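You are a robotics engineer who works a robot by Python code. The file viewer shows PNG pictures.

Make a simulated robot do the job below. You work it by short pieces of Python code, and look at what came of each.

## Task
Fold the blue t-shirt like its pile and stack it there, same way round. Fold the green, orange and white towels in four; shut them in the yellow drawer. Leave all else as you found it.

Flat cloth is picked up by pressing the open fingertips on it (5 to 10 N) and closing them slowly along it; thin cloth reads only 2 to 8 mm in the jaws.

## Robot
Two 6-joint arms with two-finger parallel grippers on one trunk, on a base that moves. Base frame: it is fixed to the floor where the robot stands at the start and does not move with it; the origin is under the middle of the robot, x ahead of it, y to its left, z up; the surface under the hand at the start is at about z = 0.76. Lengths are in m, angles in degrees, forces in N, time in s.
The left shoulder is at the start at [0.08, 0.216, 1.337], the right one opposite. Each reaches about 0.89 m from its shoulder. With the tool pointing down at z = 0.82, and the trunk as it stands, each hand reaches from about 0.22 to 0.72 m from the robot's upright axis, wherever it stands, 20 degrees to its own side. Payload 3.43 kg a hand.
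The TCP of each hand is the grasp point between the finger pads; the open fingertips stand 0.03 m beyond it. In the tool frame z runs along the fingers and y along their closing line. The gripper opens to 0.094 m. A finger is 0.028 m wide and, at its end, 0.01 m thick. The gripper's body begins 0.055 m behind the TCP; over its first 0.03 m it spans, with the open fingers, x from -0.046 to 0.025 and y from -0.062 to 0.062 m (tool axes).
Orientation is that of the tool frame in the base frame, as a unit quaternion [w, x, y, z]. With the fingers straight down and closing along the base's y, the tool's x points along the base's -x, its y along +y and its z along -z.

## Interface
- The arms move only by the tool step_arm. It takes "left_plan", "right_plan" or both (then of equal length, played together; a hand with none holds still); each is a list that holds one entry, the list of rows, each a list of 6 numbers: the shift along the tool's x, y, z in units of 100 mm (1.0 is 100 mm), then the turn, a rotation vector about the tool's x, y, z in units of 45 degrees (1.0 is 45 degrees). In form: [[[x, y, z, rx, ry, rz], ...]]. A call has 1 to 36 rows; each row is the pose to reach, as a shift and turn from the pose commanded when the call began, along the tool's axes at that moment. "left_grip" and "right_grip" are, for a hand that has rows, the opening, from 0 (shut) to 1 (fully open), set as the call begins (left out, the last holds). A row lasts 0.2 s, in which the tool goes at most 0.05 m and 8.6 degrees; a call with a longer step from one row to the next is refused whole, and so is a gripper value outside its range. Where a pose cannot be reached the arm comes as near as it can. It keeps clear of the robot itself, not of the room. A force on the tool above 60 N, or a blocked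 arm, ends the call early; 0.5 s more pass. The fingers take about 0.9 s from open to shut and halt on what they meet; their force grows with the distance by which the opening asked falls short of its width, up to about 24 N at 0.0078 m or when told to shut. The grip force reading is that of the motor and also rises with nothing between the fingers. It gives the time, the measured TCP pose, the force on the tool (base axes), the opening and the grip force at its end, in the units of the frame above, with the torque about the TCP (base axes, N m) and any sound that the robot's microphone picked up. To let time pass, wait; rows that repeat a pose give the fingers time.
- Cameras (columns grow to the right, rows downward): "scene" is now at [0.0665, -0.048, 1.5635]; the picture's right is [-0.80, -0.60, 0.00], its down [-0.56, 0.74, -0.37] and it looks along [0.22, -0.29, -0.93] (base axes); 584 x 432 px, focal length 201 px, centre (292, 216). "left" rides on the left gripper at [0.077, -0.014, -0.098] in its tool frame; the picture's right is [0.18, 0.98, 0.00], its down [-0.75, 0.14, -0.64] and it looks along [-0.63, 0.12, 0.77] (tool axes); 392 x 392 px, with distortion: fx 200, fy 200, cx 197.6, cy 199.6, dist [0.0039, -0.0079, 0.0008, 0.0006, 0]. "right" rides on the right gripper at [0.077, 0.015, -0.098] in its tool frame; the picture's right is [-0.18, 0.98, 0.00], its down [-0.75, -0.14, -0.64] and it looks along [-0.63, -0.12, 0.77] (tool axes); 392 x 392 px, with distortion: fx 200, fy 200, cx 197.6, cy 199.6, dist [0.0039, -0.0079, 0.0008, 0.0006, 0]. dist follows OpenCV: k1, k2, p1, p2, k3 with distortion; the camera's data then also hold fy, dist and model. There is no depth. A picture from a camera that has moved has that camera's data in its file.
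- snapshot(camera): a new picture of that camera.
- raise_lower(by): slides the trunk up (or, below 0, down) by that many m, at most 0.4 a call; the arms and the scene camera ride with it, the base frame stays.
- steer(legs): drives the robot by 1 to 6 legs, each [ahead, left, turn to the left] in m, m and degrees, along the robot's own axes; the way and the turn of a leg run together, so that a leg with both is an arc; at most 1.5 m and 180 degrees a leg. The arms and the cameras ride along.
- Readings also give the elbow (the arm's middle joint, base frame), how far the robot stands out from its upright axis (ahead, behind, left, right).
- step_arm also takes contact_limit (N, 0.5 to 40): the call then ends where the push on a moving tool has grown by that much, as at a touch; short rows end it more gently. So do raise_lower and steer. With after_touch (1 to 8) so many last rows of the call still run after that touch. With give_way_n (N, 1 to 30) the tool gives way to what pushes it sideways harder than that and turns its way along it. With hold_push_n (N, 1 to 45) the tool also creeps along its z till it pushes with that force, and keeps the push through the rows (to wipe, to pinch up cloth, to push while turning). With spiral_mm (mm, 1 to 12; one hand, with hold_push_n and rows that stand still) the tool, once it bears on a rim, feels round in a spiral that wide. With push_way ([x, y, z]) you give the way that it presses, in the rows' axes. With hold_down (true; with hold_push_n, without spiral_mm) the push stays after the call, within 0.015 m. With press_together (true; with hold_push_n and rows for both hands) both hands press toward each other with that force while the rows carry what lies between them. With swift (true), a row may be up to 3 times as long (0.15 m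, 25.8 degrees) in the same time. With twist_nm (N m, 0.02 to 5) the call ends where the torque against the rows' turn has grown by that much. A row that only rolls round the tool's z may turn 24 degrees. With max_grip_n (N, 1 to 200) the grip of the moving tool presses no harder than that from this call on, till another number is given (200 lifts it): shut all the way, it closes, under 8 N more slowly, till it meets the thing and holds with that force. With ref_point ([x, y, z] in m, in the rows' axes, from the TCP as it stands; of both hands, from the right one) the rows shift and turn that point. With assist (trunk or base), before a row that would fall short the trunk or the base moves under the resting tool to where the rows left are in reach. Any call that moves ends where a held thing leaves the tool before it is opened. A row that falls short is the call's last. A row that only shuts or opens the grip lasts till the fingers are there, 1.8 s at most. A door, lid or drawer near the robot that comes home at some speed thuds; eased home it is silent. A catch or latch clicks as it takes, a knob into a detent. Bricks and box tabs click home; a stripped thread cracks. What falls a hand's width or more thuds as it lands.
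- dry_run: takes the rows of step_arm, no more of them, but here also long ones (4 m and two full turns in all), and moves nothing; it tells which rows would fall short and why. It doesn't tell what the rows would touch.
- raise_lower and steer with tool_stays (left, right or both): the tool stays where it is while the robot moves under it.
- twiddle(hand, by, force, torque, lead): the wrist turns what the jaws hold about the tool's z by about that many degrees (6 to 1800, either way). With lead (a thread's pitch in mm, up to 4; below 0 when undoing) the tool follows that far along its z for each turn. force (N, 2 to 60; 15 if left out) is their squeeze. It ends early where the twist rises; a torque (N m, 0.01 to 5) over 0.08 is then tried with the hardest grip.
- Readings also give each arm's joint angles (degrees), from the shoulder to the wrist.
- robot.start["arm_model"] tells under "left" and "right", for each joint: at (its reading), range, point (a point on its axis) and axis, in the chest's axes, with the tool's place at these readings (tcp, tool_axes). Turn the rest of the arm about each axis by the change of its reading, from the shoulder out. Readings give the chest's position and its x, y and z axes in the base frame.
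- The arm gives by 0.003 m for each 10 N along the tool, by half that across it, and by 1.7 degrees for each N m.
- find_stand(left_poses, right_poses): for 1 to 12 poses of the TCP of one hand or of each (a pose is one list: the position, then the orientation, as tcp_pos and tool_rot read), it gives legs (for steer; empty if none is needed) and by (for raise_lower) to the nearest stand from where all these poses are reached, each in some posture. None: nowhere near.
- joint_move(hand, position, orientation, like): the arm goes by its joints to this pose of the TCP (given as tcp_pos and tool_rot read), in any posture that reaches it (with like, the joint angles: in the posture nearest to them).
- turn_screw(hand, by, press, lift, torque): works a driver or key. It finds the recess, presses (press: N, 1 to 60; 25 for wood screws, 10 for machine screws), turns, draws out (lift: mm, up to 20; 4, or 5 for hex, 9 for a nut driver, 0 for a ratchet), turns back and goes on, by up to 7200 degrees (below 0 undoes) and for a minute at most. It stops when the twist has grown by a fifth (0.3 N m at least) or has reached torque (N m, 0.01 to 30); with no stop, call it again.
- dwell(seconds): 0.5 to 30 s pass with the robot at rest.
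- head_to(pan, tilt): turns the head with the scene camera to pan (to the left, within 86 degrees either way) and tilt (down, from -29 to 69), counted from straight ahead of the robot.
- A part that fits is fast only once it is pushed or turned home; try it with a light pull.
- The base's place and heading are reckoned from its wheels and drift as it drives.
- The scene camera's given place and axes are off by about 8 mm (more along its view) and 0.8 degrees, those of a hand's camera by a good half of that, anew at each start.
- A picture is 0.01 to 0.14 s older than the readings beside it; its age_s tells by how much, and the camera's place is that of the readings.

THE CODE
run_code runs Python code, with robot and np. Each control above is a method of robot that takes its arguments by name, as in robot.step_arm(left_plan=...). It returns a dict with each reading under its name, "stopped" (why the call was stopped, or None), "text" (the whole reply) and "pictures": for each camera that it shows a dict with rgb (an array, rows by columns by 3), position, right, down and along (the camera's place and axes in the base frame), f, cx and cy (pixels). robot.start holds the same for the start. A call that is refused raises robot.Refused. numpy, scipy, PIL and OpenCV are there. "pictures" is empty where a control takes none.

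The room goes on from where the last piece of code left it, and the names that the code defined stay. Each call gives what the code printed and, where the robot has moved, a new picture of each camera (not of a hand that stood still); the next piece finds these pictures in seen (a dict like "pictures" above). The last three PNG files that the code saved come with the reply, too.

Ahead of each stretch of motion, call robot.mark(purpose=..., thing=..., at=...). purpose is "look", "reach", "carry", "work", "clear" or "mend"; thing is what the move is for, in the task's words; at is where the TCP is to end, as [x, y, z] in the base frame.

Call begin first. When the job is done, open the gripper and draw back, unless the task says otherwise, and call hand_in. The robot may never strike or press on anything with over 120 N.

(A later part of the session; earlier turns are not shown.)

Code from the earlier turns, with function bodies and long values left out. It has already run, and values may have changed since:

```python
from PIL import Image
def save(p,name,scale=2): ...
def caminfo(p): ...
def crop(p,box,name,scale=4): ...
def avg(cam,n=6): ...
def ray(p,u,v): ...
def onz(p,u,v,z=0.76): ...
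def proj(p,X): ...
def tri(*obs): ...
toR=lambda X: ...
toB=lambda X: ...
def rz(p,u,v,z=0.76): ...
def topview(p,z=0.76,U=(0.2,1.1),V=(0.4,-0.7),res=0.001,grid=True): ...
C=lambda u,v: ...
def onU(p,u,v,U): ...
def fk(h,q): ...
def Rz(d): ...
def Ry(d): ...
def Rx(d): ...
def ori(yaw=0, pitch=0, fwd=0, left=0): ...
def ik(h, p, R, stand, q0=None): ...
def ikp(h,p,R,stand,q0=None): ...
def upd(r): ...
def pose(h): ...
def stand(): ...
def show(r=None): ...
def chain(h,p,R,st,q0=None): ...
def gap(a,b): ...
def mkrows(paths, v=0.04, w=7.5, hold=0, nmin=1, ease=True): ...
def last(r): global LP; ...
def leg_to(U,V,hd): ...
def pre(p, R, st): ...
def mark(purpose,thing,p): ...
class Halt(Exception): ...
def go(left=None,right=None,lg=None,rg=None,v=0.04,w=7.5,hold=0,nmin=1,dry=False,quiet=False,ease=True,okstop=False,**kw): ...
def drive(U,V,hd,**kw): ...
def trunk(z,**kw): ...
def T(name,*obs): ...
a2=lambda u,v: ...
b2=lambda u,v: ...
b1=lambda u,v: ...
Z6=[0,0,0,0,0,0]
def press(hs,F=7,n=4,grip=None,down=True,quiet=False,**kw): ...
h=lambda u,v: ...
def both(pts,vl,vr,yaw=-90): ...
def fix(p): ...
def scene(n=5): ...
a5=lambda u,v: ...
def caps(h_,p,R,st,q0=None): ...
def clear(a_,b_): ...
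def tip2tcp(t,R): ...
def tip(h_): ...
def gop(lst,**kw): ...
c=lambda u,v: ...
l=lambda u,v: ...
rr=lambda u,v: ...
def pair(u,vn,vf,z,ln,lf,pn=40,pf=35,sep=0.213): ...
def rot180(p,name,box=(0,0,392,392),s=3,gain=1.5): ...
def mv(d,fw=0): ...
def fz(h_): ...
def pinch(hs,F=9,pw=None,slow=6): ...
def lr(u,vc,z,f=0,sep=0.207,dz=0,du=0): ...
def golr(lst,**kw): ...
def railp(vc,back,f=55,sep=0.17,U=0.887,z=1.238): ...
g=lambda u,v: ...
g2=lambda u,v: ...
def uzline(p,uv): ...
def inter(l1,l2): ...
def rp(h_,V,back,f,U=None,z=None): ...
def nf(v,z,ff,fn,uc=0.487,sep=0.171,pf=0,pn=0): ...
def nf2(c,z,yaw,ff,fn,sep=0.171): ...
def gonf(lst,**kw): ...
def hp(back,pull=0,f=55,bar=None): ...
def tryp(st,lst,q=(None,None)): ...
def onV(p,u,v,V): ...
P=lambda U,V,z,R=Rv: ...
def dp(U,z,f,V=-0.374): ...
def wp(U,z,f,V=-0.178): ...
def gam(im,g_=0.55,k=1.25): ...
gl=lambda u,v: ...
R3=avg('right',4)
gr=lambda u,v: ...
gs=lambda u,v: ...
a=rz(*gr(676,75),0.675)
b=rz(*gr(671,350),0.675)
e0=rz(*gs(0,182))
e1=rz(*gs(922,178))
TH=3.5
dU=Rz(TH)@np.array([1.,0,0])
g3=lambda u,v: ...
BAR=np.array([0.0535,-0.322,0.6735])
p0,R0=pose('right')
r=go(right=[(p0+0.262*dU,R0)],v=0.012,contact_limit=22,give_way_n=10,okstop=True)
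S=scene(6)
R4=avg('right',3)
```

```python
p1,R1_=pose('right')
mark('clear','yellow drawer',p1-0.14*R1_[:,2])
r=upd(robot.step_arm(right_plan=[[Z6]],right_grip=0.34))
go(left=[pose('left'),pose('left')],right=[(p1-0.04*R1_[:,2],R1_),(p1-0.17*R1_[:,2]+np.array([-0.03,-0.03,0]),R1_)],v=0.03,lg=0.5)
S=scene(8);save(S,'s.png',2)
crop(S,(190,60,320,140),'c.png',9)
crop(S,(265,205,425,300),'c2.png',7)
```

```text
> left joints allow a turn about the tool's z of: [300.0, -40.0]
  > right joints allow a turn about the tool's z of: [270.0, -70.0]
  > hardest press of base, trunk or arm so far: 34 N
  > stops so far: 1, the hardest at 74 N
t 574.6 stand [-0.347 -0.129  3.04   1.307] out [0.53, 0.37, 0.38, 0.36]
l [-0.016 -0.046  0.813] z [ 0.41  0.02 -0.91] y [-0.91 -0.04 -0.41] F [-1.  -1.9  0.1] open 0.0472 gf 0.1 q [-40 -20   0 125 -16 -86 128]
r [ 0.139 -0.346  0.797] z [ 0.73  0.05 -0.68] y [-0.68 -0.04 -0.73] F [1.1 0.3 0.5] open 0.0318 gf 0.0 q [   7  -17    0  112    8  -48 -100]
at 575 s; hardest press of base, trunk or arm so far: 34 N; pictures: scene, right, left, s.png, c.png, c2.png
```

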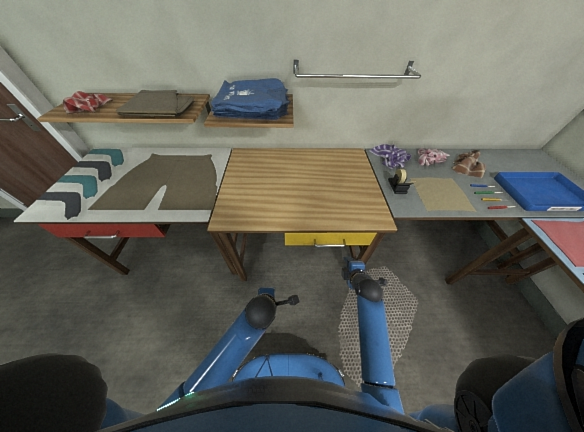

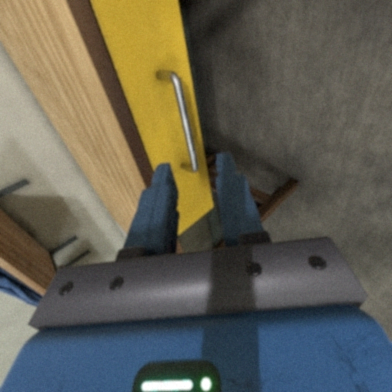

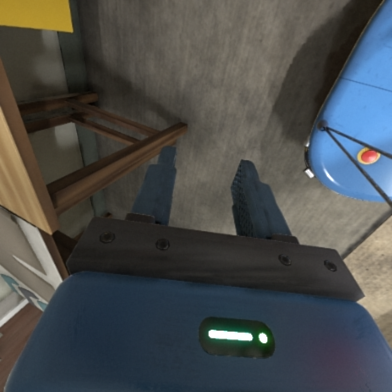

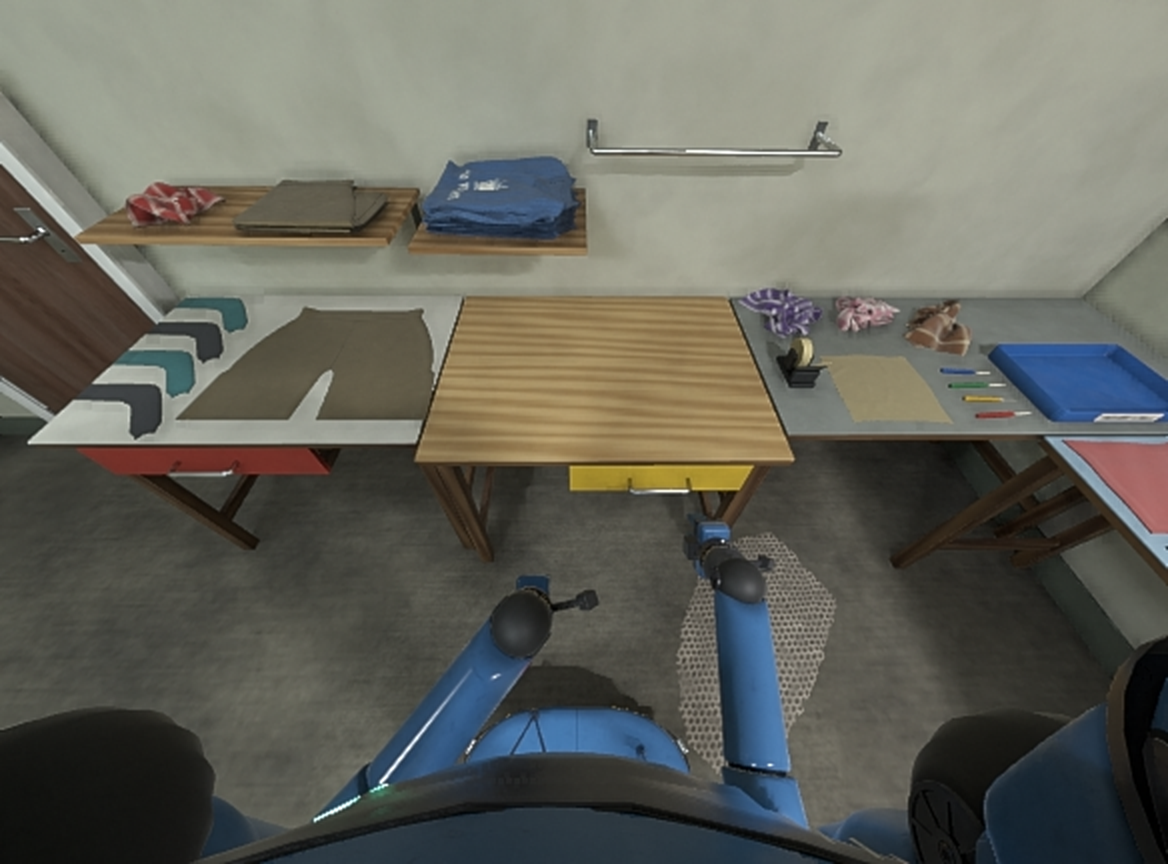

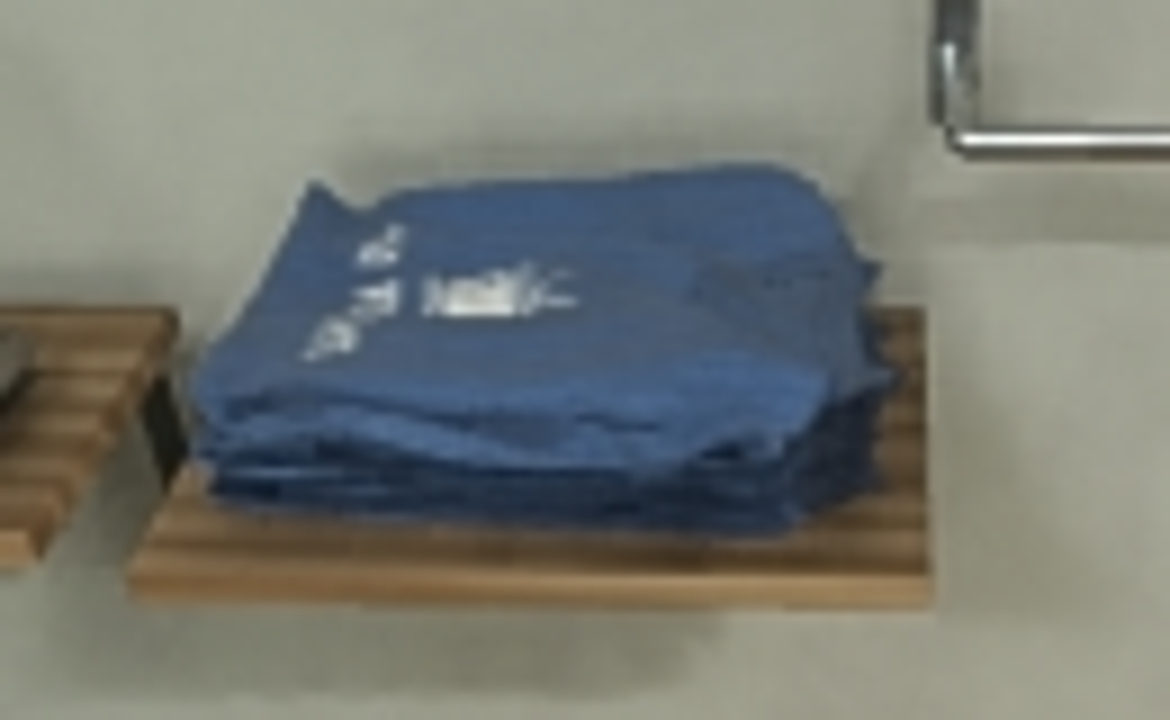

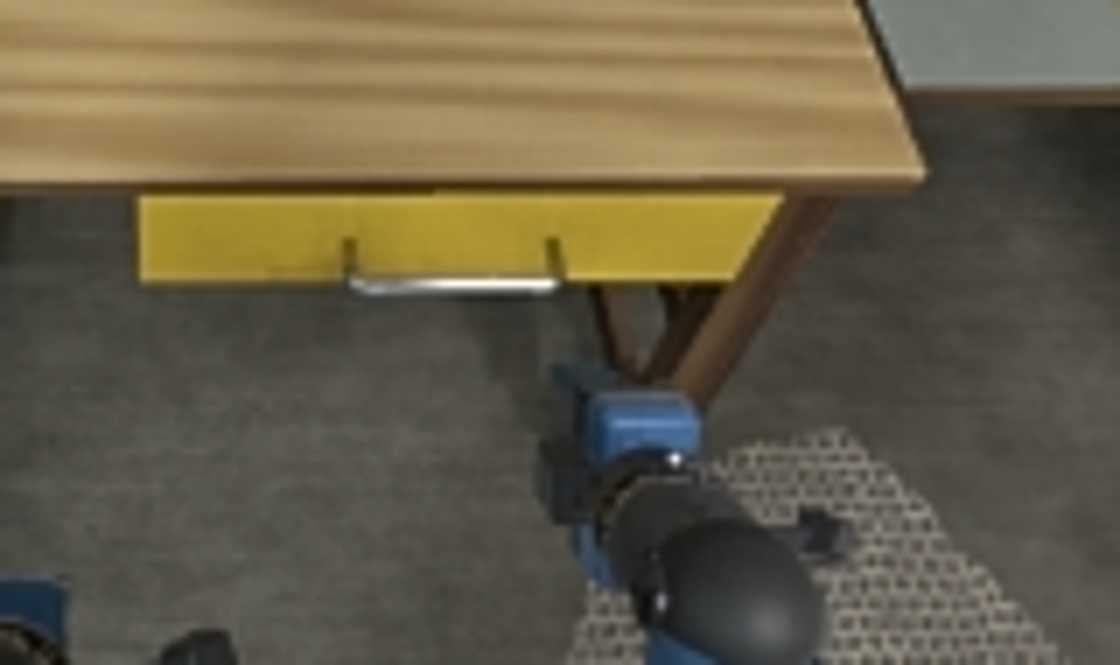

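```python
P0=robot.start['pictures']['scene']
save(P0,'p0.png',2)
a=topview(P0,0.76,U=(0.2,1.1),V=(1.1,-1.5),res=0.002);b=topview(S,0.76,U=(0.2,1.1),V=(1.1,-1.5),res=0.002)
Image.fromarray(np.vstack([a,b])).save('tv.png')
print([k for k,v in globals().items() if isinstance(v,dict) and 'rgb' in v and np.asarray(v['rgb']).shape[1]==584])
```

```text
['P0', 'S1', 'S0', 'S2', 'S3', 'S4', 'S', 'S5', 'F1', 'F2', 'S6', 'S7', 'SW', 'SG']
at 575 s; hardest press of base, trunk or arm so far: 34 N; pictures: p0.png, tv.png
```

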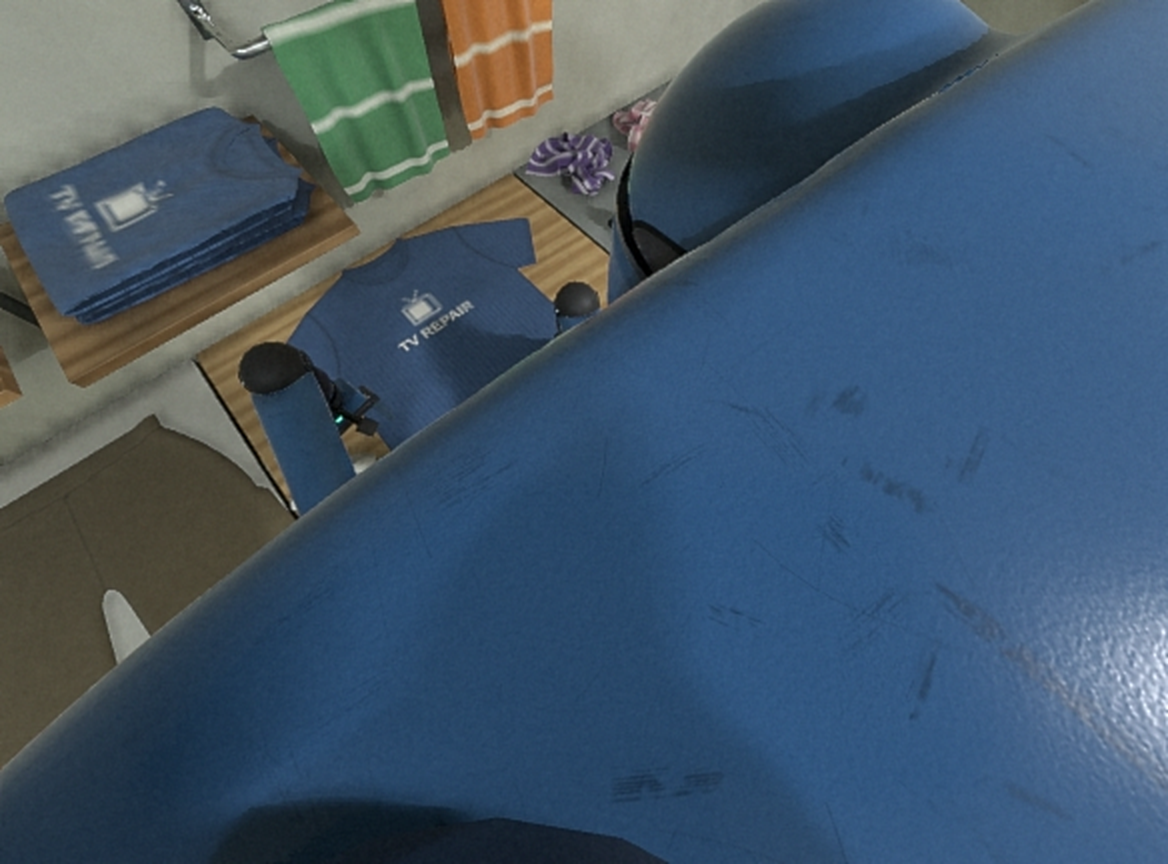

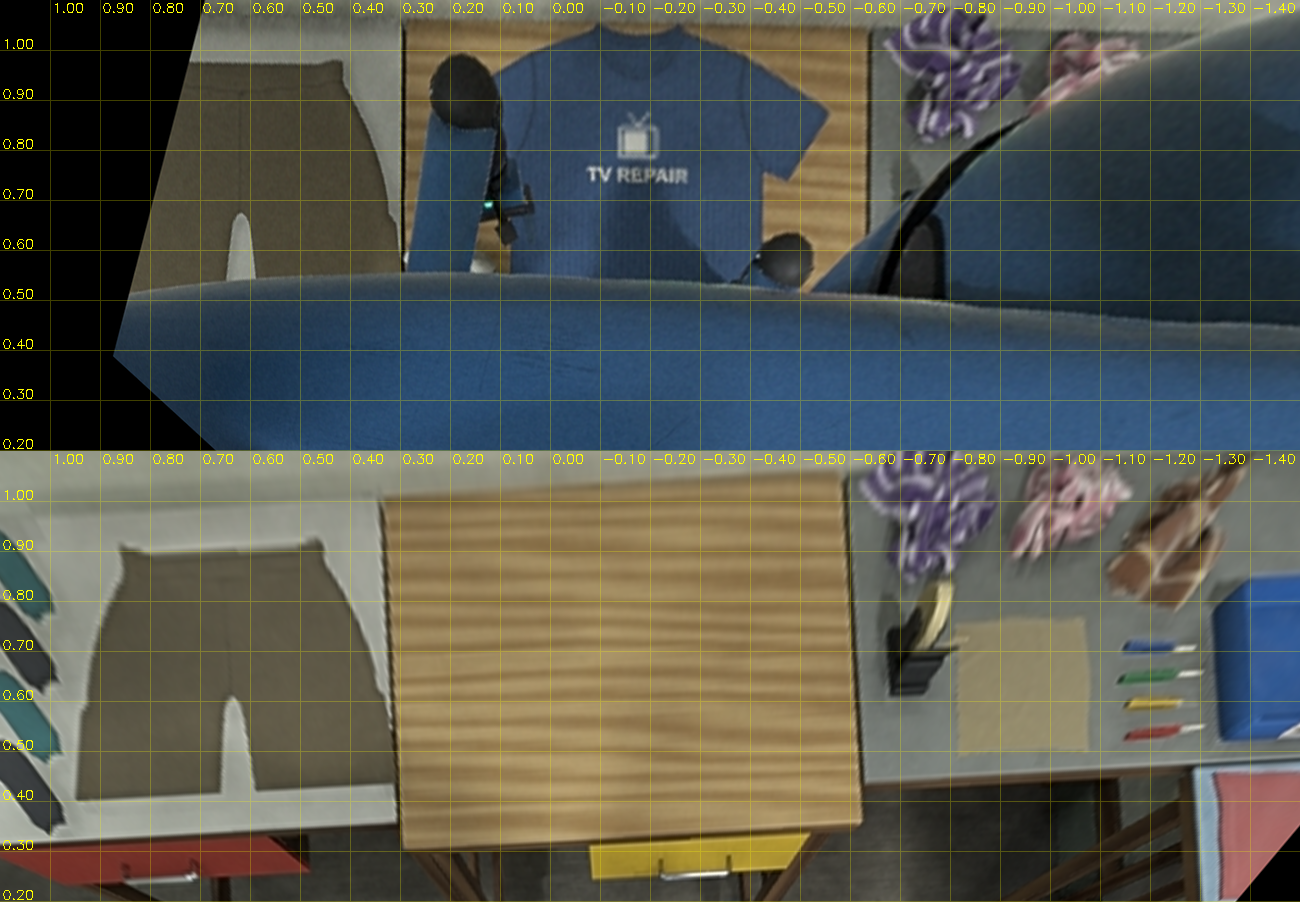

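```python
gs=lambda u,v:(S,190+u/9,60+v/9)
print('shelf front',rz(*gs(130,578),1.09).round(3),rz(*gs(930,578),1.09).round(3),'back',rz(*gs(922,310),1.09).round(3))
b=rz(*gs(500,522),1.09);print('pile foot',b.round(3),rz(*gs(215,500),1.09).round(3),rz(*gs(790,530),1.09).round(3))
for nm,(u,v) in dict(piletop=(330,465),shirt_mid=(330,420),shirt_top=(330,392),shirt_top2=(700,425)).items(): print(nm,onU(*gs(u,v),b[0]).round(3))
for nm,(u,v) in dict(farleft=(315,183),farmid=(550,185),farsh=(760,166)).items(): print(nm,[onU(*gs(u,v),U).round(3) for U in (b[0]+0.22,b[0]+0.25)])
ims=[]
for k in ('S5','S6','S7','SW','SG','F1','F2'):
    p=globals()[k];print(k,toR(p['position']).round(2))
    ims.append(topview(p,1.165,U=(0.62,1.08),V=(0.36,-0.2),res=0.0015))
ims.append(topview(P0,1.14,U=(0.62,1.08),V=(0.36,-0.2),res=0.0015))
Image.fromarray(np.vstack([np.hstack(ims[:4]),np.hstack(ims[4:])])).save('tv.png')
```

```text
shelf front [0.679 0.317 1.09 ] [ 0.707 -0.099  1.09 ] back [ 1.062 -0.079  1.09 ]
pile foot [0.753 0.137 1.09 ] [0.768 0.298 1.09 ] [ 0.755 -0.021  1.09 ]
piletop [0.753 0.224 1.117]
shirt_mid [0.753 0.218 1.14 ]
shirt_top [0.753 0.215 1.154]
shirt_top2 [0.753 0.023 1.144]
farleft [array([0.973, 0.273, 1.18 ]), array([1.003, 0.283, 1.171])]
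farmid [array([0.973, 0.135, 1.182]), array([1.003, 0.141, 1.173])]
farsh [array([0.973, 0.011, 1.195]), array([1.003, 0.015, 1.186])]
S5 [ 0.15 -0.24  1.58]
S6 [0.24 0.   1.77]
S7 [0.07 0.08 1.76]
SW [0.07 0.08 1.62]
SG [ 0.18 -0.3   1.7 ]
F1 [ 0.12 -0.    1.59]
F2 [ 0.21 -0.08  1.52]
at 575 s; hardest press of base, trunk or arm so far: 34 N; pictures: tv.png
```

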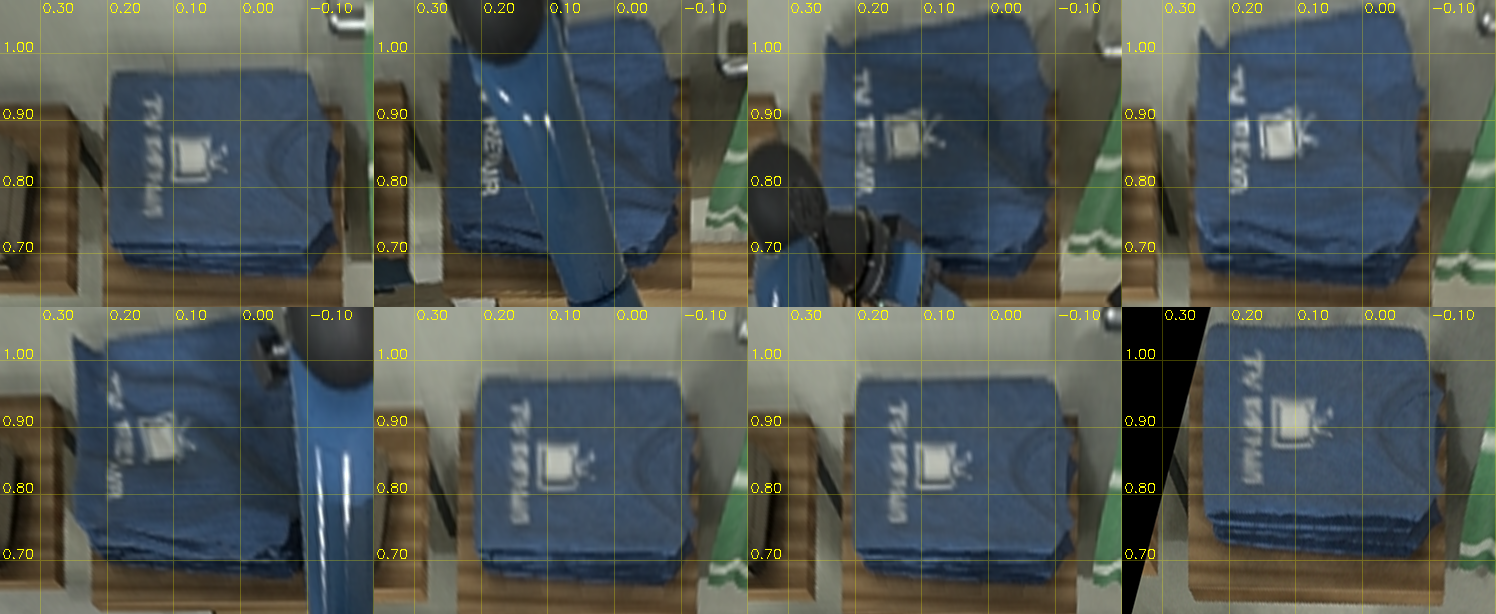

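Request:
hand_in()

```text
Handed in.
```

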